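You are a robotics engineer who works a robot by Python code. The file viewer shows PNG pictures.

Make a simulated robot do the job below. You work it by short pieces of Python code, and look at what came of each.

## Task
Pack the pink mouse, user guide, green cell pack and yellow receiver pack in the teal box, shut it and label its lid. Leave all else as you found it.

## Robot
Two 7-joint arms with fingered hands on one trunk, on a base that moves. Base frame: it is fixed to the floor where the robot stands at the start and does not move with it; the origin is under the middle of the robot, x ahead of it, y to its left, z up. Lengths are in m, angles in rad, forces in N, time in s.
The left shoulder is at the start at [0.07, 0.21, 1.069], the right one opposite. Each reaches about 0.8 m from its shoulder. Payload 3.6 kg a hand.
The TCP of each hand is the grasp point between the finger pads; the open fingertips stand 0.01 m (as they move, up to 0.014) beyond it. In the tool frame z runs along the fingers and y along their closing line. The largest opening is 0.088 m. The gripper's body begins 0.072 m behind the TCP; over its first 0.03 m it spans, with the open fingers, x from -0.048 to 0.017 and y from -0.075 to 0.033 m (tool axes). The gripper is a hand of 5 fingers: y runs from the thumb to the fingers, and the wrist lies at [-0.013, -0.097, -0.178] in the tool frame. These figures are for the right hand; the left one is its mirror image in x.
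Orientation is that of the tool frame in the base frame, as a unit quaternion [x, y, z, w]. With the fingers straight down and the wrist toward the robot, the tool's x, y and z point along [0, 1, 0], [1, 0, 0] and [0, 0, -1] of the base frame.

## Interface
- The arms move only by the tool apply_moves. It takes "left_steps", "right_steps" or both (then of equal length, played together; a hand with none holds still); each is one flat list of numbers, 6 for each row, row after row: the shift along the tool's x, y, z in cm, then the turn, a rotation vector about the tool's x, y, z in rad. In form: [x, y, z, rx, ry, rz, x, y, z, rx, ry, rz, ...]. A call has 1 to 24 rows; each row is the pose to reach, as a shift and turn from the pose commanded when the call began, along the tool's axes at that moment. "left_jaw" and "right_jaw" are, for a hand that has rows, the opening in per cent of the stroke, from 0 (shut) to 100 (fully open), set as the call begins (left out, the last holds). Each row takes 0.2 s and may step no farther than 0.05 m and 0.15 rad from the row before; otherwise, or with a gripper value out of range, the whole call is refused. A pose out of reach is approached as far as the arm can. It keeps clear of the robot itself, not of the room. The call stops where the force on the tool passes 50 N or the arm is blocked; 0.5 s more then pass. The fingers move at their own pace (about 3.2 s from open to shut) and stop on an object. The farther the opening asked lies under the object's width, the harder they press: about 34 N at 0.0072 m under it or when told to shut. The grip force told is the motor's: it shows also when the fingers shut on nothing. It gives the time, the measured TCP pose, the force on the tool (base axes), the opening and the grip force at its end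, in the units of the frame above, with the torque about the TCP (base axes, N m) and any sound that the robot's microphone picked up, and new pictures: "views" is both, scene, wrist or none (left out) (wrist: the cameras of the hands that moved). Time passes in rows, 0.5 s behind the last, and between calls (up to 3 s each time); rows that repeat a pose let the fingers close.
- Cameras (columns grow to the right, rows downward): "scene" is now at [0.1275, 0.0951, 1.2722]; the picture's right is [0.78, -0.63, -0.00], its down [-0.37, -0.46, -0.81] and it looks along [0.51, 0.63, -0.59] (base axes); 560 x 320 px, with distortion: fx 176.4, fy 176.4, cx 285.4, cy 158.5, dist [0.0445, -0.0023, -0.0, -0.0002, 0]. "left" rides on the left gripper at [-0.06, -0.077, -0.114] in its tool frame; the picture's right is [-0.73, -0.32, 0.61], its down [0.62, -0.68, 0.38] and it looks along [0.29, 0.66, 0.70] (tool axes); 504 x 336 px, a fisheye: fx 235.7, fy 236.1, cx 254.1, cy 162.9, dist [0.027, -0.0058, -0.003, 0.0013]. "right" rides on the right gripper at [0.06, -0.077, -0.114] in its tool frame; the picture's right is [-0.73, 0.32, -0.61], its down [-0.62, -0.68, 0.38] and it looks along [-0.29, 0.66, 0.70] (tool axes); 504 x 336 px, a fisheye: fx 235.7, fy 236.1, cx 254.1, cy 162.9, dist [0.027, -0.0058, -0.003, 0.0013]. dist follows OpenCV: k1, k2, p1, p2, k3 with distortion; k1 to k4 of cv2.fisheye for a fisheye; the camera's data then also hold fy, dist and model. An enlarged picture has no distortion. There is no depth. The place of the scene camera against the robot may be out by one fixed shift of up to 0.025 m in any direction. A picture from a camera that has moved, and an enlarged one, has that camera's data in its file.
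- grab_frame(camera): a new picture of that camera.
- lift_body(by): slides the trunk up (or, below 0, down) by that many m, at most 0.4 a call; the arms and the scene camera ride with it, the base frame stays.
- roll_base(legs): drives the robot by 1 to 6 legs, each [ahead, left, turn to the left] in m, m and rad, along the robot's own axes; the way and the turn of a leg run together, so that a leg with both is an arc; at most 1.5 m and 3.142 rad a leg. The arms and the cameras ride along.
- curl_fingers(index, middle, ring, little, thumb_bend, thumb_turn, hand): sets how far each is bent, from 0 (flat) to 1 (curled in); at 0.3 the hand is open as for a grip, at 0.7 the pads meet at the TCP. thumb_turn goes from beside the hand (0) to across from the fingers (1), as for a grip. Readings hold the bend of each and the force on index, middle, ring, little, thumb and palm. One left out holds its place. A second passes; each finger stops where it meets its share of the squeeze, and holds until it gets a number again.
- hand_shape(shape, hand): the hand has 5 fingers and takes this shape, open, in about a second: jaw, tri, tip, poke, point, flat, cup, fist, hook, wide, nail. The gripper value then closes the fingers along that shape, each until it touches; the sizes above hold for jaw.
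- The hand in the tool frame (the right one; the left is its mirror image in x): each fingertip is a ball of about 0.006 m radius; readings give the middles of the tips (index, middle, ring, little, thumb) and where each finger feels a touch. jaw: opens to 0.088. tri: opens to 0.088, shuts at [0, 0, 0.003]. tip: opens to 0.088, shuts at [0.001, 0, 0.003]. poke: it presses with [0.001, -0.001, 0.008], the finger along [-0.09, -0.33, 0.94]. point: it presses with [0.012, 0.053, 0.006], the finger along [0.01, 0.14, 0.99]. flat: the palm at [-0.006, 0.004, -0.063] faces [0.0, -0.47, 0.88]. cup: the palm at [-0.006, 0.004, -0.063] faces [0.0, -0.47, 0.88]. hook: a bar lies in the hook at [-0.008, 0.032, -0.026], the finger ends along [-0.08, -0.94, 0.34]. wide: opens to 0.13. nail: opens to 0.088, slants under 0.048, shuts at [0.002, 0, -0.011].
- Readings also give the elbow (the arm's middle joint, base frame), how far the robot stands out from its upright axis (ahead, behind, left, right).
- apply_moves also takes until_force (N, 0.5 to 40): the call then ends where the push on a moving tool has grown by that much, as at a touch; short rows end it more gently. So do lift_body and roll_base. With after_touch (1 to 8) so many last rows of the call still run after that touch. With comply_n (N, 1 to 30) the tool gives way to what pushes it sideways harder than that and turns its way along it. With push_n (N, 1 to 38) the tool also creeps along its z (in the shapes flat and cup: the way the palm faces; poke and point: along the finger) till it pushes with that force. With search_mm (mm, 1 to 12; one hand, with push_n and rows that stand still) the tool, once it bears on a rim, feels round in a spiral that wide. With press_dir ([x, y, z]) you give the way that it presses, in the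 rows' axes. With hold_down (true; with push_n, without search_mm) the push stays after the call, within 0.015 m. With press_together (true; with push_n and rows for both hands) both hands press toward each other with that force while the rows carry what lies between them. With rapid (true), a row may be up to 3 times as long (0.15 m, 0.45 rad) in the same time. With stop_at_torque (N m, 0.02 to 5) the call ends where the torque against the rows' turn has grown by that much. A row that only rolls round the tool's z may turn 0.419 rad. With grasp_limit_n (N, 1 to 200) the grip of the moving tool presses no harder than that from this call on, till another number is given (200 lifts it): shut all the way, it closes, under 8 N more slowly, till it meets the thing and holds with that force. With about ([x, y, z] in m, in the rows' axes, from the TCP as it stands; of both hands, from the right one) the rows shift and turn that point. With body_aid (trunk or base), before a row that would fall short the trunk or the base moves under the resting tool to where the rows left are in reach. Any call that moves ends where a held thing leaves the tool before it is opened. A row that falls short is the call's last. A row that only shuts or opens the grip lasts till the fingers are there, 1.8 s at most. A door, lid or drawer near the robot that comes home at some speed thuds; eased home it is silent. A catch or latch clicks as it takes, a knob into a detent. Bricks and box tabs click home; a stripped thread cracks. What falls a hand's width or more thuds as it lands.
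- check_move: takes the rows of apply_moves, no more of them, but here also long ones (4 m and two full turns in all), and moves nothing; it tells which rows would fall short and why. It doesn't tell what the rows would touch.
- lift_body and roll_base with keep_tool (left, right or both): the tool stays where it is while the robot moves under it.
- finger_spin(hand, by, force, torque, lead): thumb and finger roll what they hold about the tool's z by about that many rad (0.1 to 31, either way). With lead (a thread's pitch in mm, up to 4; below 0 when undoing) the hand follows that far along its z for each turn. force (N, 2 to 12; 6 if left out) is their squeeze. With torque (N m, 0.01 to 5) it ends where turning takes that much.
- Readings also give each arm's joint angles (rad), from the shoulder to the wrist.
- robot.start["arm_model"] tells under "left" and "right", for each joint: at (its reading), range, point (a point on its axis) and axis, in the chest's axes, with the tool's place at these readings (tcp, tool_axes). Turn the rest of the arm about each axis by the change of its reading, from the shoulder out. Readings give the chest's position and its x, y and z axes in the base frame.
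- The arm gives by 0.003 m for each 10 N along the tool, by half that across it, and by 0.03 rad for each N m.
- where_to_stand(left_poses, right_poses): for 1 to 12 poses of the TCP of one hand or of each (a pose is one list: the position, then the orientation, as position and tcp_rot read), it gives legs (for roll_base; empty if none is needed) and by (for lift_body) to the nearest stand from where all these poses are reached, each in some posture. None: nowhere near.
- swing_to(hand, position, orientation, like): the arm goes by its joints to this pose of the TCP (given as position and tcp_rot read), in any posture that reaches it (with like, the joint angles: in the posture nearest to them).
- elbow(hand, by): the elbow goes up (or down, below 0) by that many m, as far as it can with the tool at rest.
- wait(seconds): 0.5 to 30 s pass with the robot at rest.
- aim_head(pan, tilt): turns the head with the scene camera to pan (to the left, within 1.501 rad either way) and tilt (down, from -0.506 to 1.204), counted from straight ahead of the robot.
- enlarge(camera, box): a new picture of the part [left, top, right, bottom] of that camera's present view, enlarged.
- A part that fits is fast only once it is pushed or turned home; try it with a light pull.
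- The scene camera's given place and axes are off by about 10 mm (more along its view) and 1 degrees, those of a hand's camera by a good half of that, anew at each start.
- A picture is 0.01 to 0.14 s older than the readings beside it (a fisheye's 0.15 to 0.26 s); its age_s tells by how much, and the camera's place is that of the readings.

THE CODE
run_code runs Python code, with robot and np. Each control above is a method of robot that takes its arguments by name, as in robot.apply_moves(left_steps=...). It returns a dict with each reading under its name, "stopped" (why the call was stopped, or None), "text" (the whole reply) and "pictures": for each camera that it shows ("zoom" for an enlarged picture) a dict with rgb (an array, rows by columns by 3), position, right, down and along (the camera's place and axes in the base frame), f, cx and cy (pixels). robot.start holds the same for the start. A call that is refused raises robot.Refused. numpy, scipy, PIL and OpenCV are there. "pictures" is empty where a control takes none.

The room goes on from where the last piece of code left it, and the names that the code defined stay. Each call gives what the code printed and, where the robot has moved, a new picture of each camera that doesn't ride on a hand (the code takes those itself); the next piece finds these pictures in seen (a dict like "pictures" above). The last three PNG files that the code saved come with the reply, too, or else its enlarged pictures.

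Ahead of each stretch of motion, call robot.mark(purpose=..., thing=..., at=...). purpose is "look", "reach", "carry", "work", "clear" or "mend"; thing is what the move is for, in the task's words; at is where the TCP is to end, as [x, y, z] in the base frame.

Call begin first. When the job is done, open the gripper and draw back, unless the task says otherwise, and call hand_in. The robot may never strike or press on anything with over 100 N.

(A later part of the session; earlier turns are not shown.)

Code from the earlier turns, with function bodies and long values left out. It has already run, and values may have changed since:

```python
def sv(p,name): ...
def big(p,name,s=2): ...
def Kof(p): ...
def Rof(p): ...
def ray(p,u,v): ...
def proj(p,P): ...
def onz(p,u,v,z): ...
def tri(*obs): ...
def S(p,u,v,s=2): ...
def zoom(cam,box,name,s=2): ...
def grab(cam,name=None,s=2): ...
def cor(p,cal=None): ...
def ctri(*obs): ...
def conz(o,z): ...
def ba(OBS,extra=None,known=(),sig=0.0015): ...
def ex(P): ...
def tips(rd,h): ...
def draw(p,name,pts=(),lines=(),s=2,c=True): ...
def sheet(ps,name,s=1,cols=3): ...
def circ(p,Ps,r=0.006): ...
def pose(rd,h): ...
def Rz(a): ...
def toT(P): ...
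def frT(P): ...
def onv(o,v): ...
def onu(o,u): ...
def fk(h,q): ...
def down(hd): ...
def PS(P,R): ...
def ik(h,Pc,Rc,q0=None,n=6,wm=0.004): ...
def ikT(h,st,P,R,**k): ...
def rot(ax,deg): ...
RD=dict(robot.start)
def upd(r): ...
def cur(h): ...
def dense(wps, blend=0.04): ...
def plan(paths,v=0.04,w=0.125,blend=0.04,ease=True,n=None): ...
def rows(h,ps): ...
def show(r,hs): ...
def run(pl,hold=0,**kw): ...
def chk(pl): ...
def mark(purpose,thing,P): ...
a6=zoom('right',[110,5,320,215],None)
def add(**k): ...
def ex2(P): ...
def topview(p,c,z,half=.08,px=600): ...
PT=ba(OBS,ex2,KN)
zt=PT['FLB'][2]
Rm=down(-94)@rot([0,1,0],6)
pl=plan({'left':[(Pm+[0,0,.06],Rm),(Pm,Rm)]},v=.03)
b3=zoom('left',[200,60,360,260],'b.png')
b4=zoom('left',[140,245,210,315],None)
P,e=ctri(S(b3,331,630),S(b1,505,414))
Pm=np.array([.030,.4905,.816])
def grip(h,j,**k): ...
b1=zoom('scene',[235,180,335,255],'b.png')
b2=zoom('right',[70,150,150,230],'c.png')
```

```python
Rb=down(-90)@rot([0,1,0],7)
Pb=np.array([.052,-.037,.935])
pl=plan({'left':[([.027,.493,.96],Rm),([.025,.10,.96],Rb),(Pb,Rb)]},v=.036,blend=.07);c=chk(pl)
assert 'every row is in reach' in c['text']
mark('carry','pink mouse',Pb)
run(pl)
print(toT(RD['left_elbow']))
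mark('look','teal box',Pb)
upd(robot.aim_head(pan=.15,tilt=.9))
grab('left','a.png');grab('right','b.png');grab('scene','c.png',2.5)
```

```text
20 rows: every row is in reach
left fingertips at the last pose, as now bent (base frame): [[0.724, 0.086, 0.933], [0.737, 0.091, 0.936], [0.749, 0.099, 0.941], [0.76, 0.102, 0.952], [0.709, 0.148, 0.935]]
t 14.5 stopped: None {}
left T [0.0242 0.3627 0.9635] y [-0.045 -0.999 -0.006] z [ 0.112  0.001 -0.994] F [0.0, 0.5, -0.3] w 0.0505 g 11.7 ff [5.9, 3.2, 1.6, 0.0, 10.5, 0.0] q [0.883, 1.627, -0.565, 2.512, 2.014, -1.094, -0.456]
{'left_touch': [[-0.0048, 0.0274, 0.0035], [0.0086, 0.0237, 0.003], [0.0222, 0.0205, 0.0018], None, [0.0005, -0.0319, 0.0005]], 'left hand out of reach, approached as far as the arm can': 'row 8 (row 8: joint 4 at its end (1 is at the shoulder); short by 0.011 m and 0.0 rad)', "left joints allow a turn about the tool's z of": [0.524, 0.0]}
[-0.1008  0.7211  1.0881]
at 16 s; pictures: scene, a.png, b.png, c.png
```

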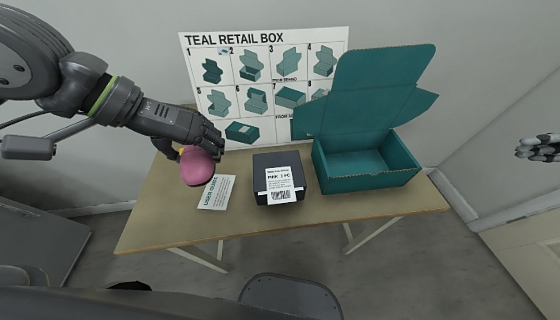

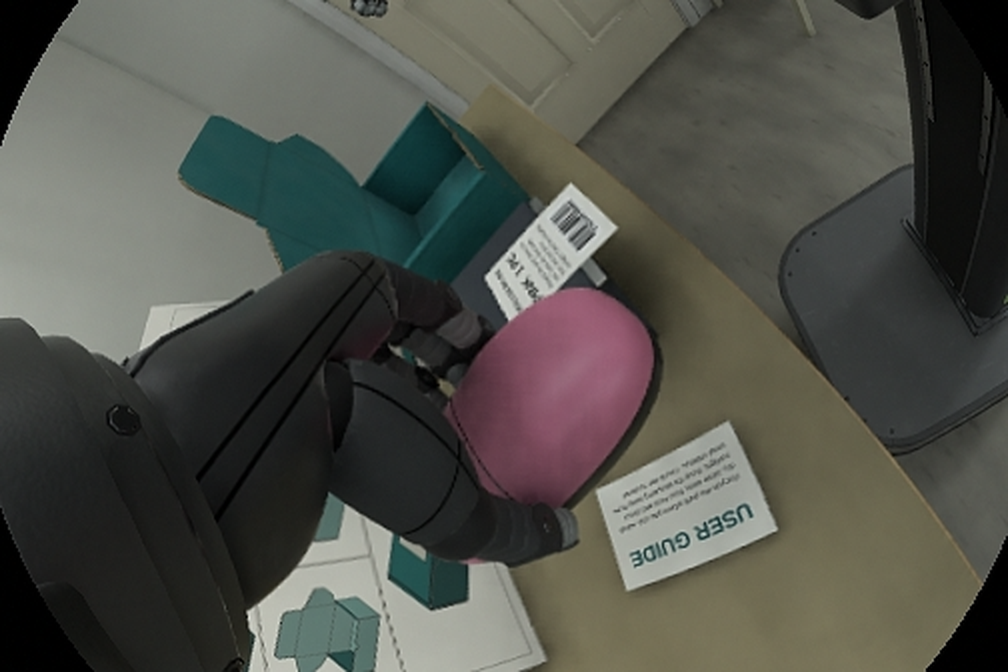

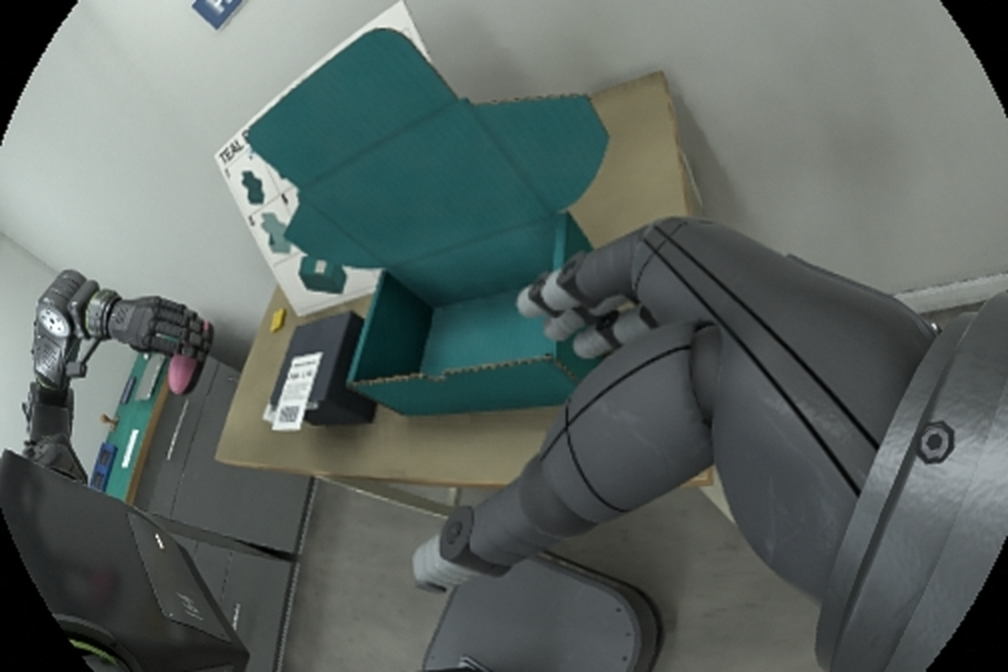

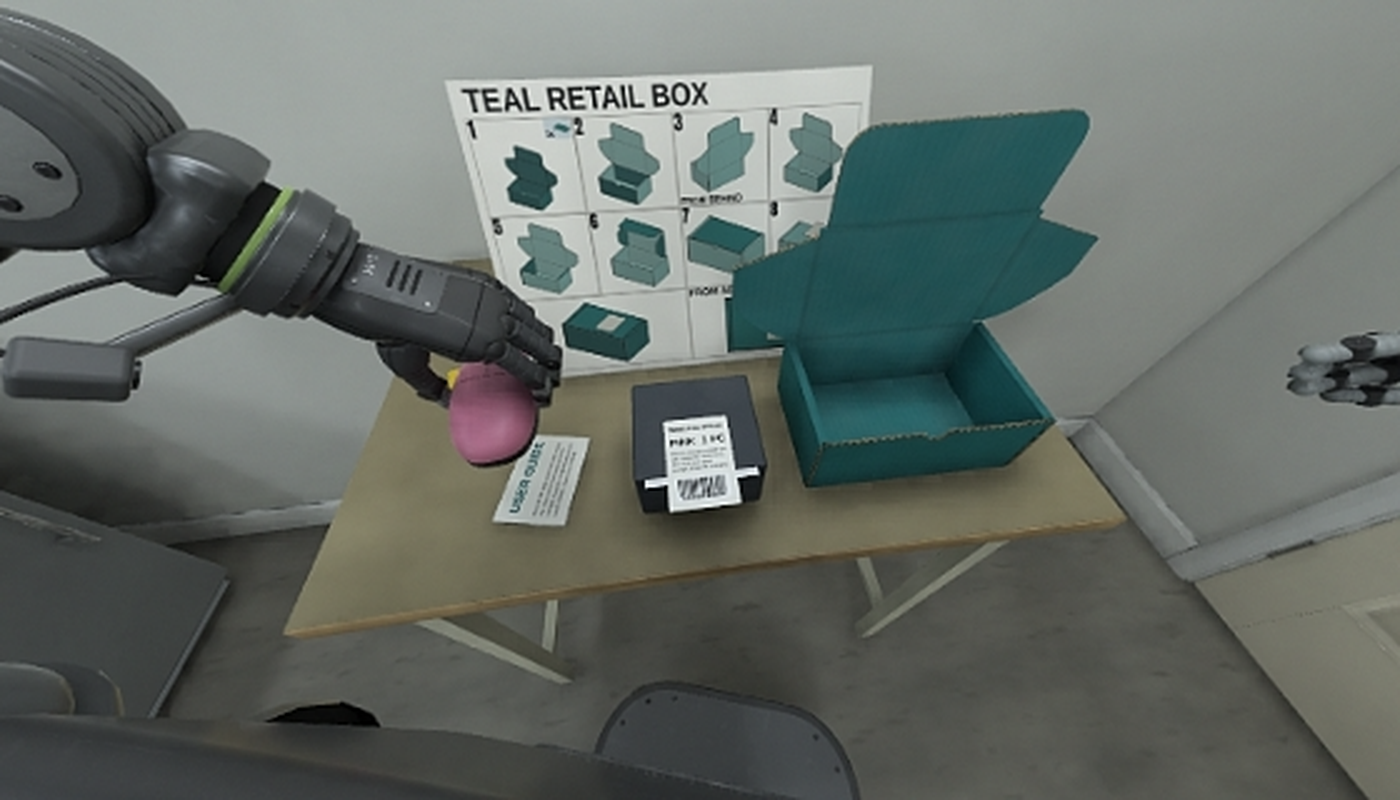

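```python
ps3=grab('scene');c1=zoom('scene',[180,30,450,220],None);c2=zoom('left',[200,40,400,300],None);c3=zoom('scene',[240,125,430,215],None)
print('right wall',toT(conz(S(ps3,1185,580,2.5),0)),toT(conz(S(ps3,1350,795,2.5),0)))
pl=plan({'left':[([.06,.31,.955],Rb),([.04,.15,.955],Rb),(Pb,Rb)]},v=.033,blend=.07);c=chk(pl)
assert 'every row is in reach' in c['text']
mark('carry','pink mouse',Pb)
run(pl)
print(toT(RD['left_elbow']))
pl4=grab('left','a.png');d1=zoom('right',[110,5,320,215],'b.png');d2=zoom('scene',[280,60,460,200],'c.png')
```

```text
right wall [-0.0038 -1.0202  0.    ] [-0.4001 -1.0032  0.    ]
14 rows: every row is in reach
left fingertips at the last pose, as now bent (base frame): [[0.725, 0.086, 0.933], [0.738, 0.092, 0.934], [0.75, 0.1, 0.939], [0.761, 0.101, 0.951], [0.711, 0.148, 0.933]]
t 19.8 stopped: None {}
left T [ 0.0536 -0.0366  0.9351] y [-0.001 -1.     0.006] z [ 0.122 -0.006 -0.992] F [0.4, 0.1, -0.6] w 0.0503 g 12.2 ff [5.6, 3.7, 1.4, 0.0, 10.5, 0.1] q [1.527, 0.124, -1.388, 1.663, 1.262, -1.147, 0.257]
{'left_touch': [[-0.0046, 0.027, 0.0029], [0.0092, 0.0244, 0.0032], [0.0214, 0.0211, 0.0023], None, [0.0009, -0.0313, 0.0018]], "left joints allow a turn about the tool's z of": [1.222, -1.571]}
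[0.0906 0.3489 1.06  ]
at 20 s; pictures: scene, a.png, b.png, c.png
```

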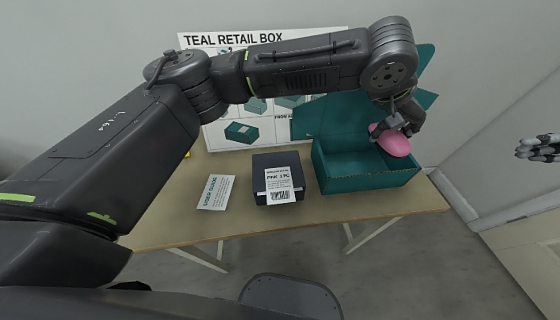

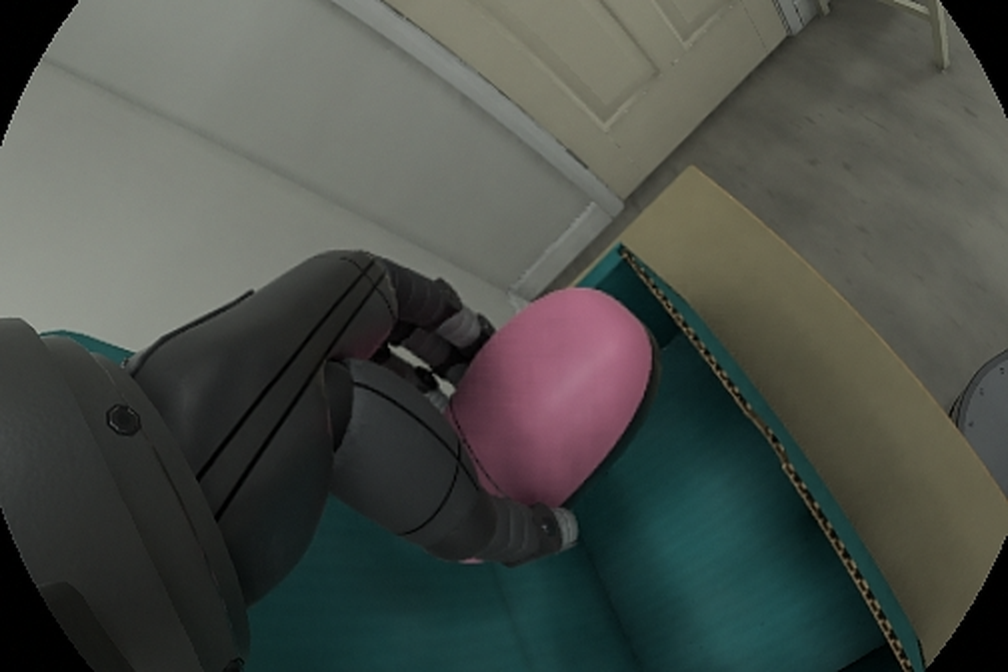

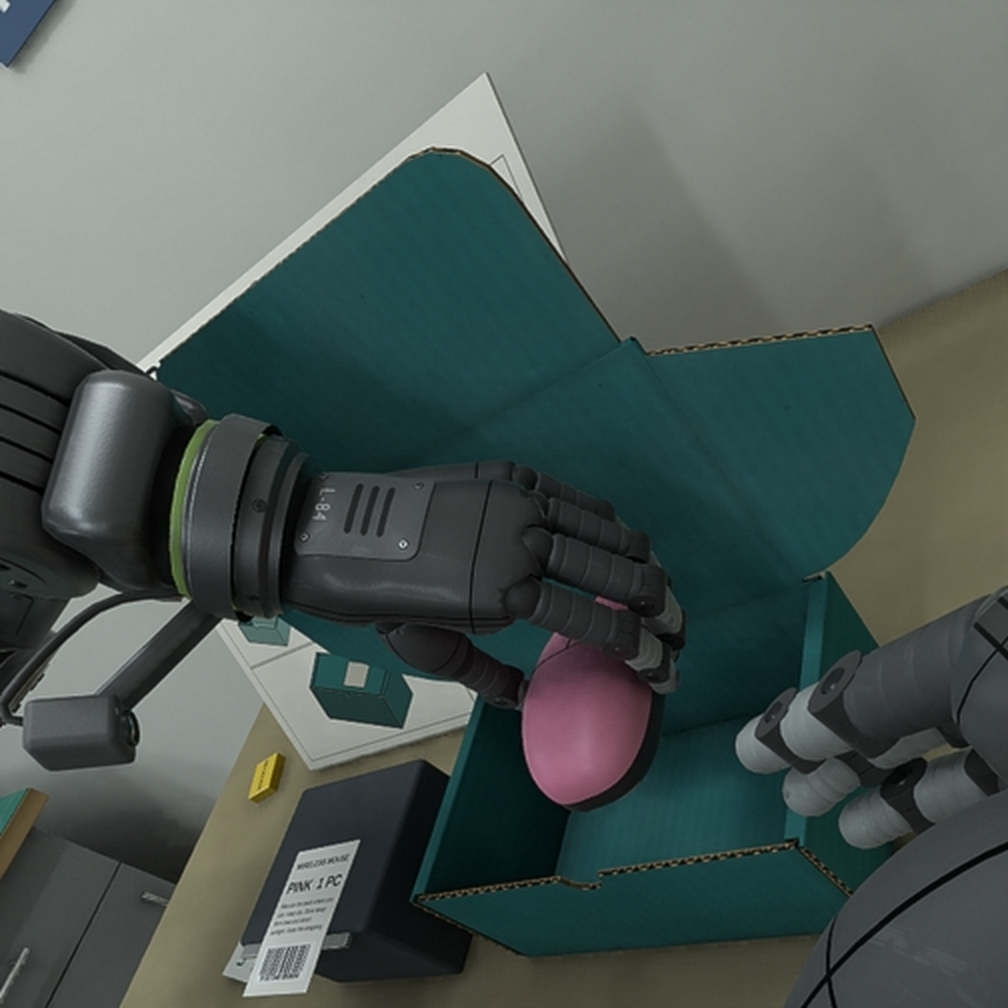

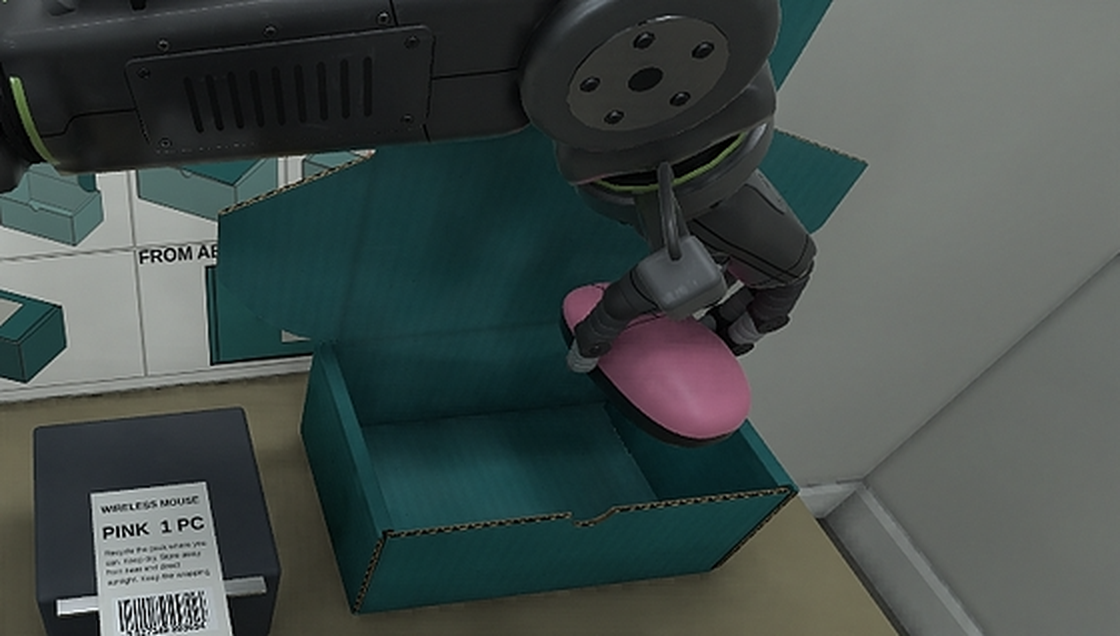

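```python
sheet([topview(d2,(.06,-.03),.932,.09,500),topview(pl4,(.06,-.03),.932,.09,500),topview(c3,(.06,0),.8845,.12,500),topview(a6,(.06,0),.8845,.12,500)],'a.png',1,2)
print('floor back right',toT(conz(S(d2,606,403),.804)),'floor back left',toT(conz(S(a6,582,753),.804)))
print(toT(conz(S(d2,380,533),.8845)),toT(conz(S(d2,799,490),.8845)))
```

```text
a.png cell 500 500
floor back right [ 0.1285 -0.1025  0.804 ] floor back left [0.1293 0.1022 0.804 ]
[0.0022 0.1101 0.8845] [-0.0022 -0.1086  0.8845]
at 20 s; pictures: a.png
```

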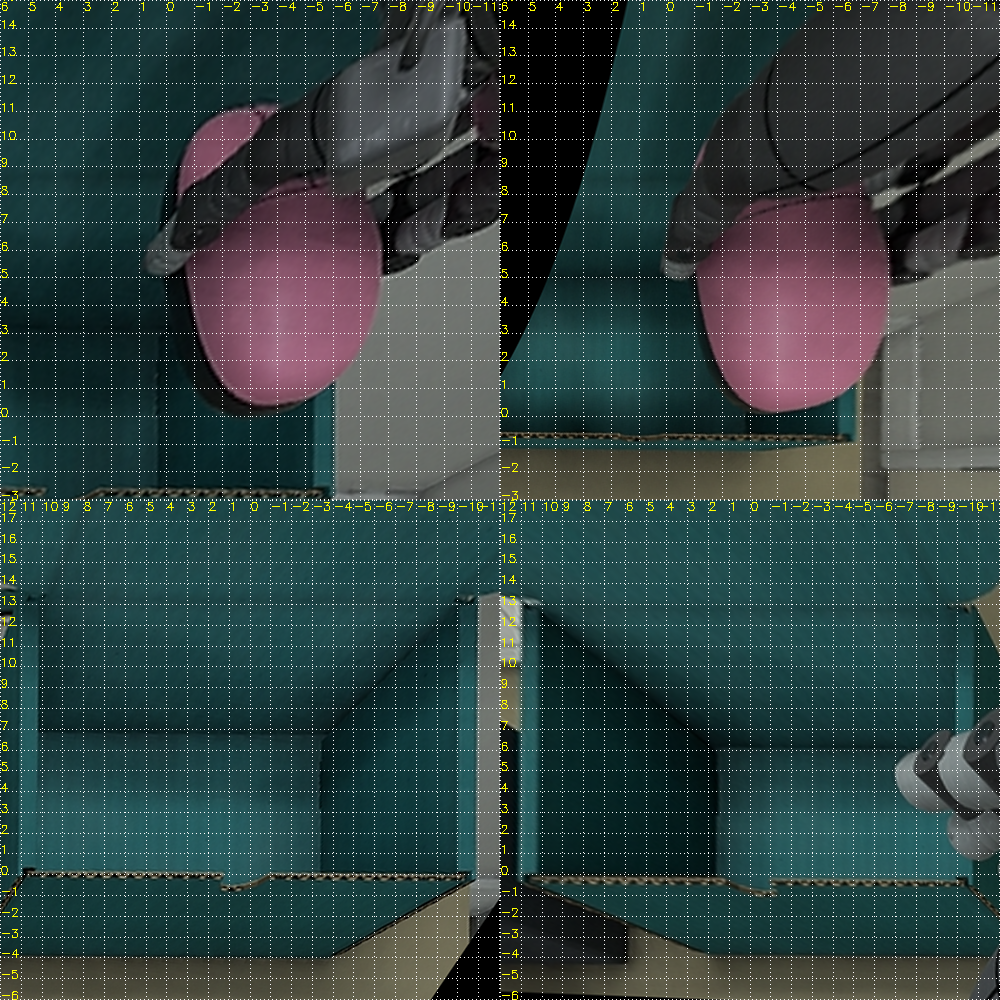

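```python
Pp=np.array([.0665,-.041,.817])
pl=plan({'left':[([.064,-.039,.905],Rb),(Pp,Rb)]},v=.015,blend=.015);c=chk(pl)
assert 'every row is in reach' in c['text']
mark('carry','pink mouse',Pp)
run(pl)
print(toT(RD['left_elbow']))
grab('left','a.png');d1=zoom('right',[110,5,320,215],'b.png');d2=zoom('scene',[280,80,460,220],'c.png')
```

```text
9 rows: every row is in reach
left fingertips at the last pose, as now bent (base frame): [[0.739, 0.085, 0.814], [0.752, 0.091, 0.816], [0.764, 0.098, 0.821], [0.775, 0.101, 0.832], [0.726, 0.148, 0.815]]
t 22.1 stopped: None {}
left T [ 0.0655 -0.0446  0.8184] y [-0.003 -1.     0.004] z [ 0.121 -0.004 -0.993] F [-0.4, -0.3, -1.5] w 0.052 g 11.8 ff [6.0, 3.7, 1.3, 0.0, 10.9, 0.0] q [1.342, 0.113, -1.536, 1.578, 1.086, -0.965, 0.225]
{'left_touch': [[-0.0051, 0.0273, 0.0033], [0.0088, 0.0245, 0.0028], [0.0223, 0.0214, 0.0025], None, [0.0008, -0.0302, 0.0024]], "left joints allow a turn about the tool's z of": [1.222, -1.571]}
[0.0828 0.3506 1.0039]
at 22 s; pictures: scene, a.png, b.png, c.png
```

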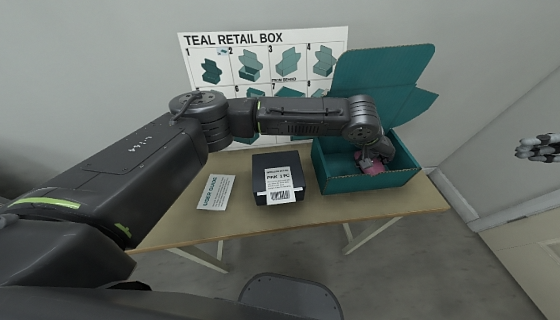

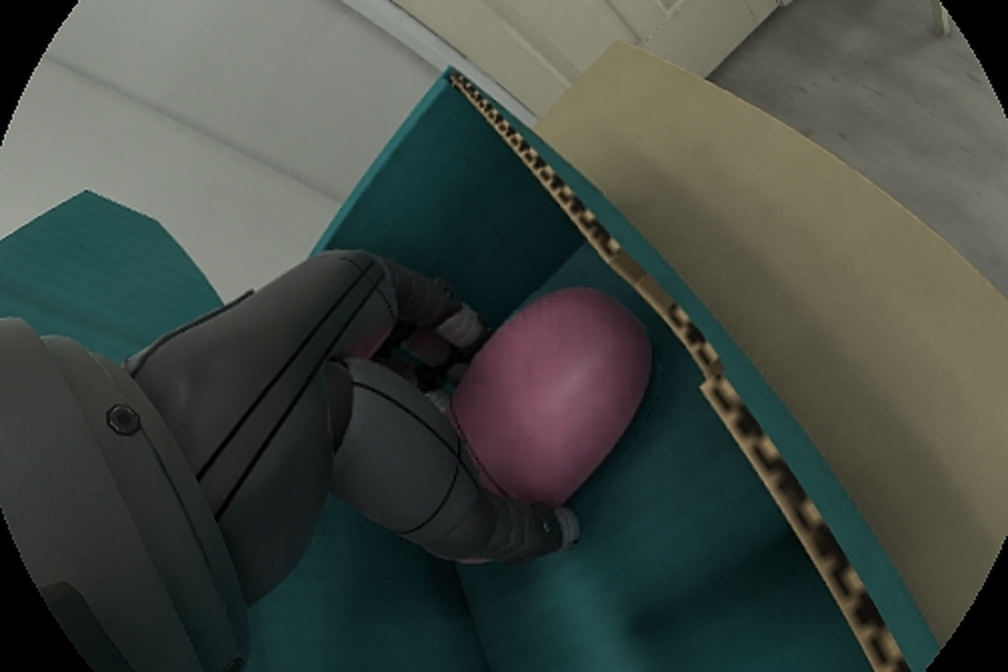

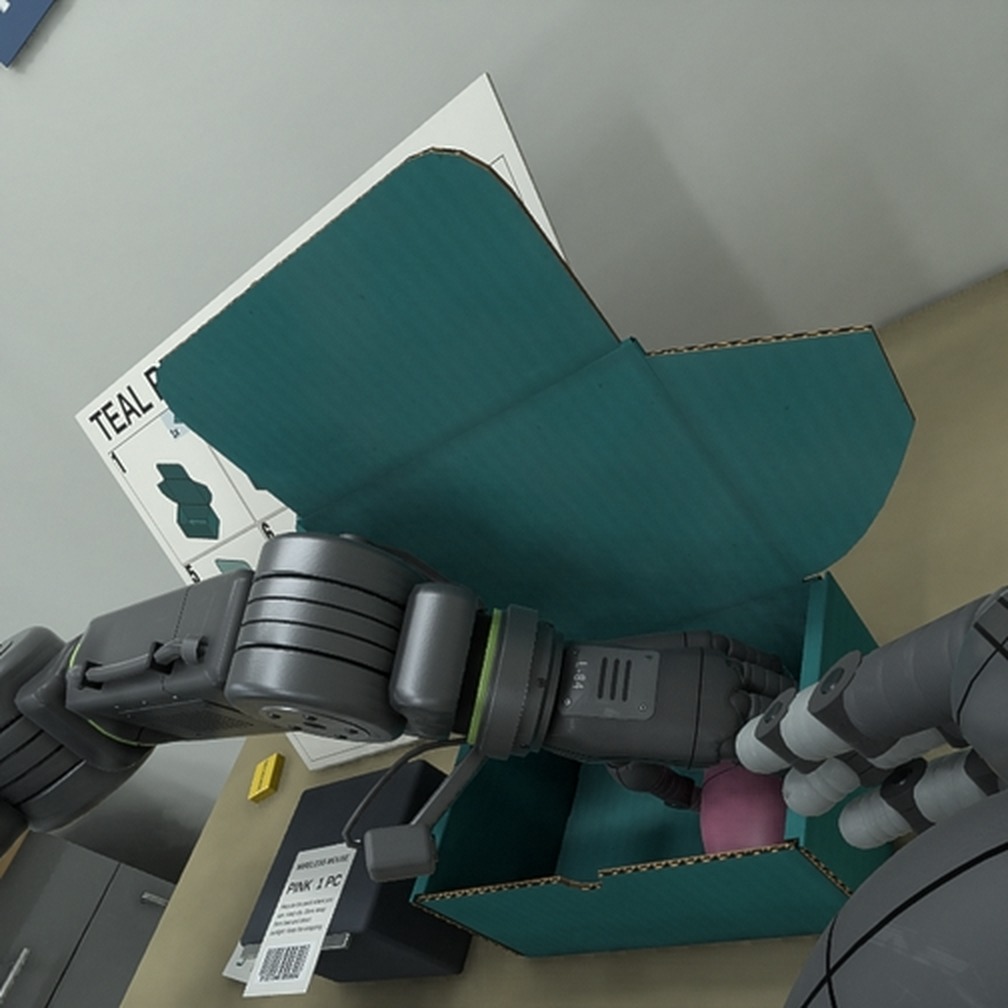

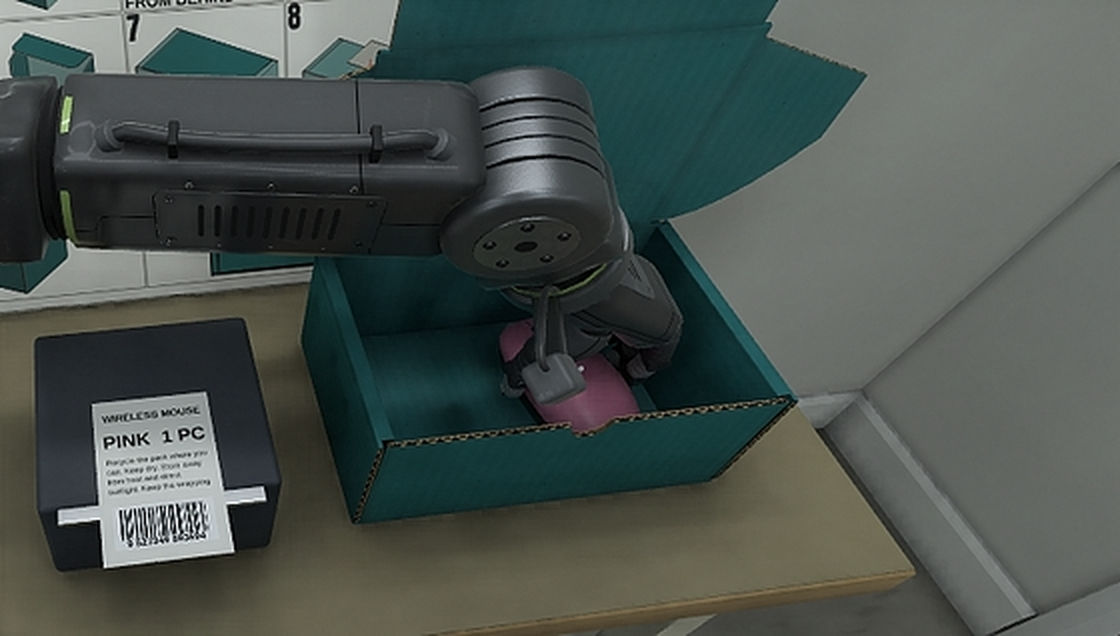

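```python
mark('clear','pink mouse',Pp)
grip('left',71)
G=[toT(PT[k]) for k in ('GA','GB','GC','GD')];Gc=np.mean(G,0);d=(G[2]-G[1]+G[3]-G[0]);hg=np.degrees(np.arctan2(d[1],d[0]));print(Gc,hg,np.linalg.norm(d)/2)
p,_=cur('left')
Pg=np.array([Gc[0]-.001,Gc[1],.85])
pl=plan({'left':[(p+[0,.002,.03],Rb),([.055,-.035,.945],Rb),([.05,.15,.945],Rb),([.07,.36,.935],down(hg+3)),(Pg,down(hg))]},v=.033,blend=.04);c=chk(pl)
assert 'every row is in reach' in c['text']
mark('reach','user guide',Pg)
run(pl)
r=upd(robot.hand_shape(shape='tri',hand='left'));show(r,['left']);print(r['left_fingertips'])
r=robot.grab_frame(camera='left');print(r['text'][:300])
e1=zoom('left',[200,90,400,320],'a.png');grab('scene','b.png',2.5);e2=zoom('right',[150,90,320,215],'c.png')
```

```text
t 23.3 stopped: None {}
left T [ 0.0656 -0.0443  0.8185] y [-0.001 -1.     0.004] z [ 0.121 -0.004 -0.993] F [0.3, 0.4, -0.7] w 0.0635 g 0.0 ff [0.0, 0.6, 0.0, 0.1, 0.0, 0.1] q [1.342, 0.115, -1.536, 1.578, 1.086, -0.965, 0.225]
{'left_mean force': [0.13, 0.19, -0.09], 'left_touch': [None, [0.0094, 0.0569, -0.0322], None, None, None], 'right_mean force': [0.09, 0.2, 0.09], "left joints allow a turn about the tool's z of": [1.222, -1.571]}
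[0.0468 0.377  0.8041] -102.33628275064113 0.06960060859302483
19 rows: every row is in reach
left fingertips at the last pose, as now bent (base frame): [[0.589, 0.475, 0.848], [0.604, 0.476, 0.847], [0.618, 0.477, 0.851], [0.629, 0.479, 0.862], [0.588, 0.55, 0.849]]
t 28.3 stopped: None {}
left T [0.0465 0.3813 0.8504] y [-0.215 -0.977 -0.002] z [-0.001  0.002 -1.   ] F [-0.3, -0.9, 0.6] w 0.0634 g 0.1 ff [0.1, 0.0, 0.0, 0.0, 0.0, 0.0] q [1.103, 1.557, -1.257, 2.328, 1.941, -1.002, -0.873]
{"left joints allow a turn about the tool's z of": [0.698, -0.524]}
t 29.2 stopped: None {}
left T [0.0464 0.3809 0.85  ] y [-0.215 -0.977 -0.002] z [-0.001  0.002 -1.   ] F [0.1, -0.2, -0.3] w 0.0805 g 0.0 ff [0.0, 0.0, 0.0, 0.1, 0.1, 0.1] q [1.103, 1.555, -1.257, 2.328, 1.939, -1.0, -0.871]
[[-0.0069, 0.048, 0.0028], [0.0064, 0.0495, 0.0029], [0.0208, -0.0061, -0.0426], [0.0307, -0.0077, -0.0484], [-0.0001, -0.049, 0.0016]]
taken
at 30 s; pictures: scene, a.png, b.png, c.png
```

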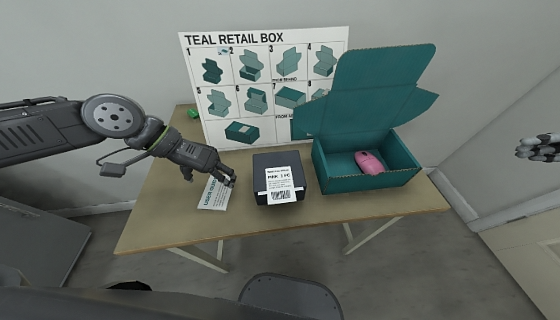

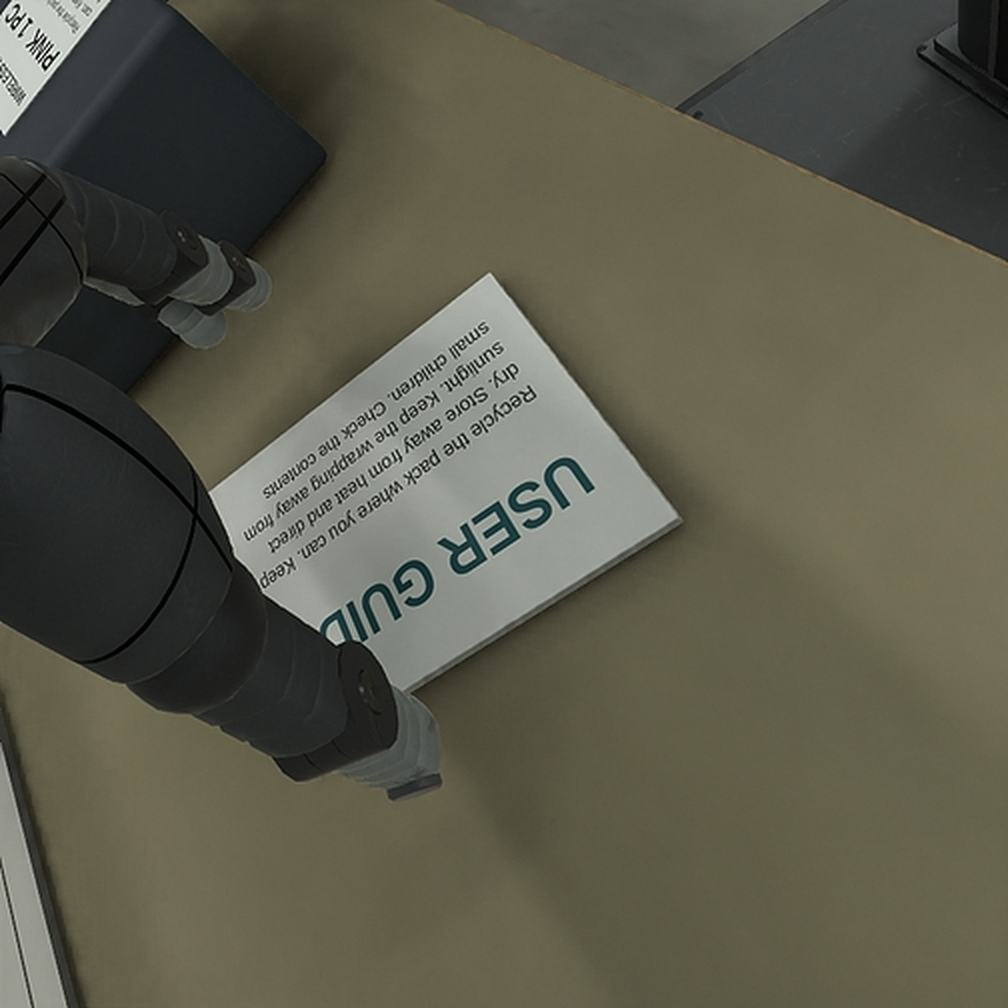

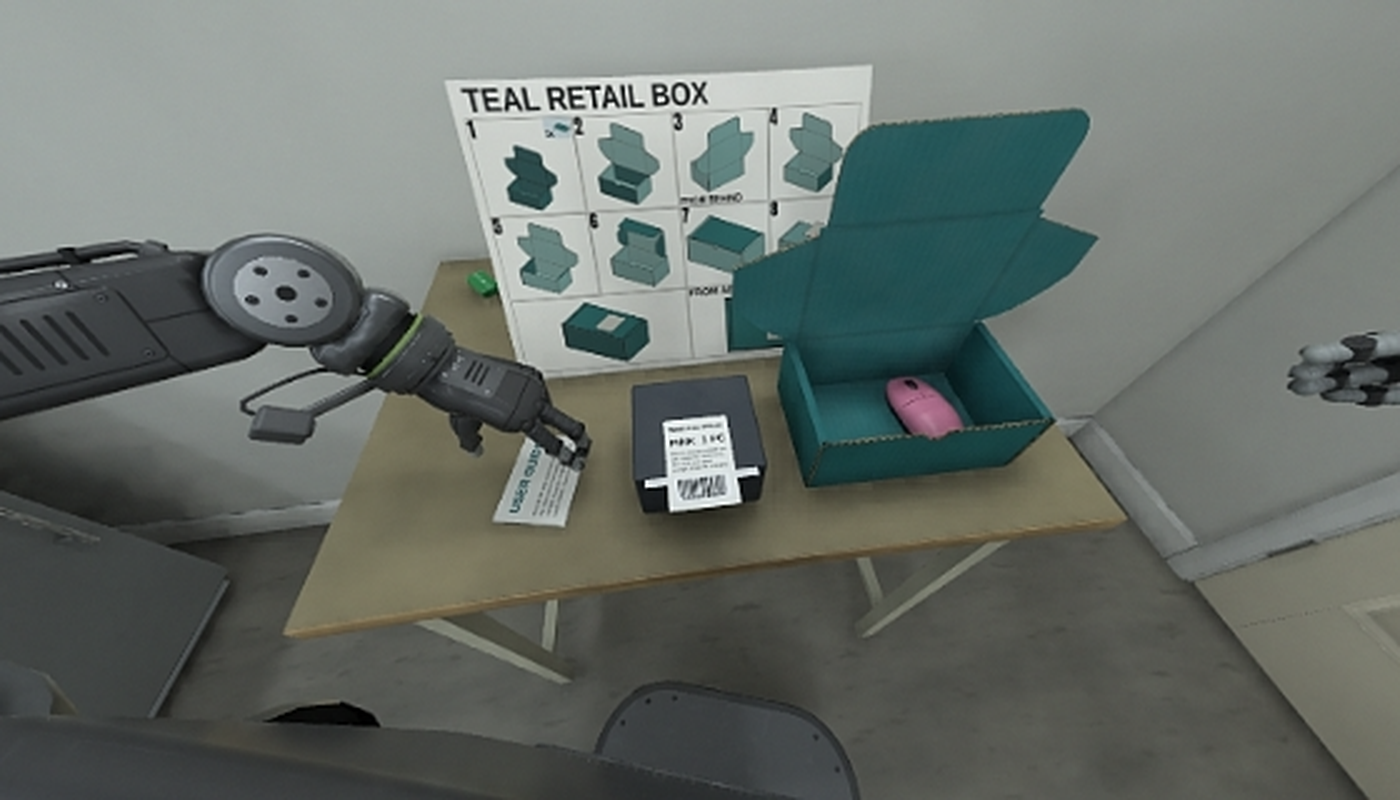

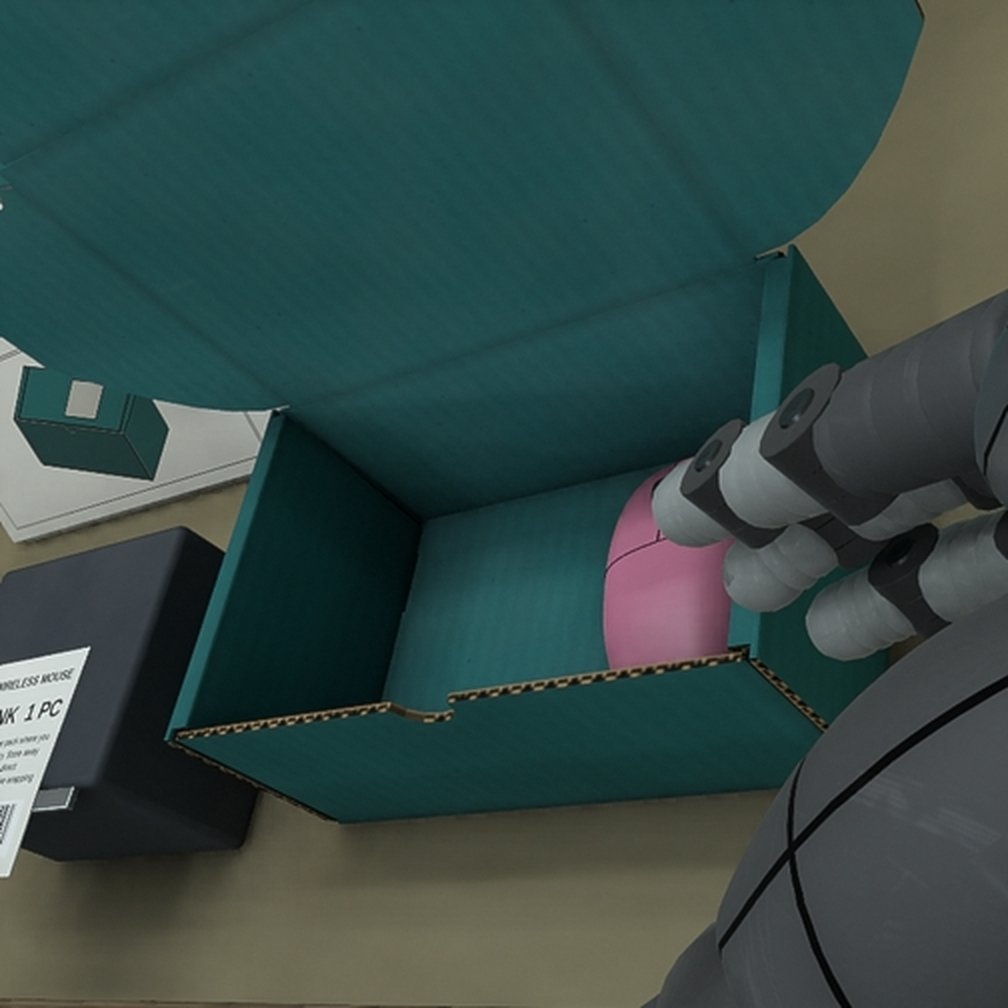

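```python
for n,o in dict(GA=S(e1,679,518),GD=S(e1,490,273)).items(): print(n,toT(conz(o,PT[n][2])),toT(PT[n]))
print('thickness',onv(S(b3,411,295),.4203),onv(S(b3,425,304),.4203))
Rg=down(hg)
Pg=np.array([Gc[0],Gc[1],.806])
mark('reach','user guide',Pg+[0,0,.004])
pl=plan({'left':[([Gc[0],Gc[1],.83],Rg),(Pg,Rg)]},v=.006,blend=.005,ease=False)
run(pl,left_jaw=92,until_force=2.5)
print(toT(tips(RD,'left')))
e1=zoom('left',[180,90,400,320],'a.png');zoom('scene',[165,145,265,220],'b.png')
```

```text
GA [0.0052 0.4179 0.8041] [0.0057 0.4217 0.8041]
GD [-0.0096  0.3496  0.8038] [-0.0094  0.3536  0.8038]
thickness [0.0044 0.4203 0.8041] [0.0042 0.4203 0.8   ]
t 33.0 stopped: stopped in row 8 (left hand): the force on the tool changed by as much as was asked; the commanded pose now lies on the row's line, as far along as the tool got {}
left T [0.0476 0.375  0.8117] y [-0.215 -0.977 -0.   ] z [-0.002  0.001 -1.   ] F [-0.1, 0.3, 1.2] w 0.0807 g 0.1 ff [0.0, 1.2, 0.0, 0.1, 0.1, 0.0] q [1.021, 1.51, -1.312, 2.297, 1.848, -0.909, -0.897]
{'left_touch': [None, [0.0089, 0.0489, 0.0099], None, None, None], "left joints allow a turn about the tool's z of": [3.142, -0.524], 'stopped in row 8 (left hand)': "the force on the tool changed by as much as was asked; the commanded pose now lies on the row's line, as far along as the tool got"}
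[[0.0309 0.3313 0.8082]
 [0.0441 0.3275 0.8075]
 [0.0694 0.3765 0.8582]
 [0.0799 0.3758 0.8634]
 [0.0582 0.4212 0.8094]]
at 33 s; pictures: scene, a.png, b.png
```

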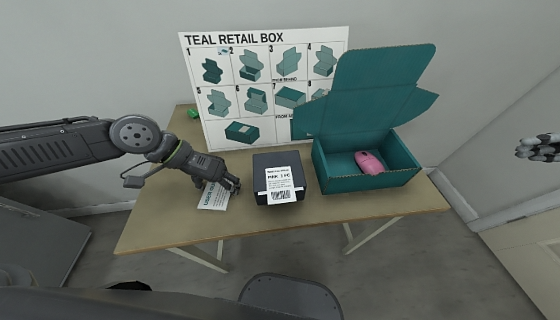

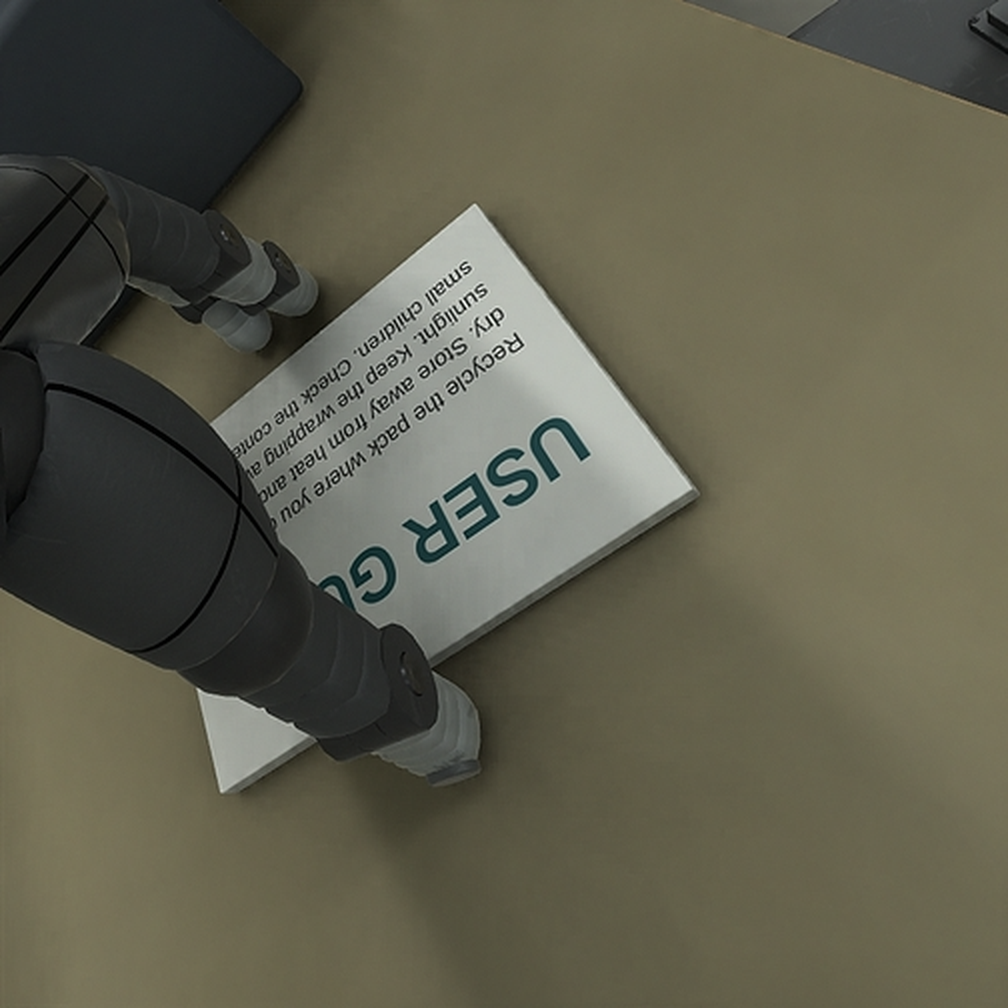

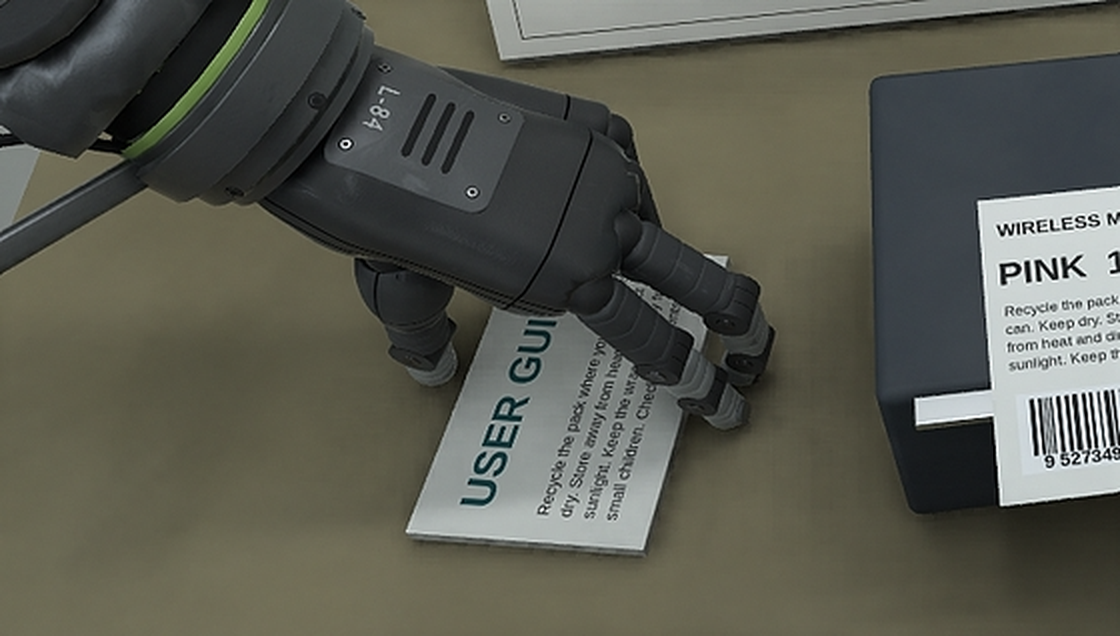

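```python
r=upd(robot.apply_moves(left_steps=[0,0,0,-.01,0,0]*6,left_jaw=0,grasp_limit_n=5,push_n=3));show(r,['left']);print(toT(tips(RD,'left')))
p,R=cur('left')
mark('carry','user guide',p+[0,0,.03])
run({'left':[(p+[0,0,z],R) for z in (.004,.011,.02,.03)]})
e1=zoom('left',[180,90,400,320],'a.png');e3=zoom('scene',[165,140,265,215],'b.png');e4=zoom('scene',[300,120,430,200],None)
sheet([topview(e4,(.06,0),.814,.11,600),topview(e1,(.047,.375),cur('left')[0][2]-.006,.07,600)],'c.png')
```

```text
t 34.8 stopped: None {}
left T [0.0476 0.375  0.8092] y [-0.215 -0.977  0.006] z [ 0.    -0.006 -1.   ] F [-0.4, 0.9, 3.2] w 0.0641 g 5.2 ff [2.1, 3.0, 0.1, 0.0, 5.3, 0.0] q [1.018, 1.511, -1.314, 2.292, 1.859, -0.902, -0.909]
{'left_mean force': [0.12, 0.75, 2.02], 'left_touch': [[-0.0086, 0.0363, 0.0047], [0.0085, 0.0388, 0.0054], None, None, [-0.0004, -0.0347, 0.0051]], 'right_mean force': [0.02, 0.0, -0.17], "left joints allow a turn about the tool's z of": [3.142, -0.524]}
[[0.0309 0.3378 0.8062]
 [0.0466 0.3326 0.8062]
 [0.069  0.3768 0.8614]
 [0.0778 0.3748 0.8662]
 [0.056  0.4123 0.8074]]
t 36.0 stopped: stopped in row 4 (left hand): the held thing left the tool; the commanded pose is now the measured one {}
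left T [0.0463 0.3732 0.8338] y [-0.215 -0.977  0.006] z [-0.002 -0.006 -1.   ] F [0.1, 0.5, 0.6] w 0.0452 g 0.1 ff [0.0, 0.0, 0.0, 0.0, 0.1, 0.1] q [1.056, 1.527, -1.265, 2.316, 1.901, -0.958, -0.874]
{"left joints allow a turn about the tool's z of": [0.698, -0.524], 'stopped in row 4 (left hand)': 'the held thing left the tool; the commanded pose is now the measured one'}
c.png cell 600 600
at 37 s; pictures: scene, a.png, b.png, c.png
```

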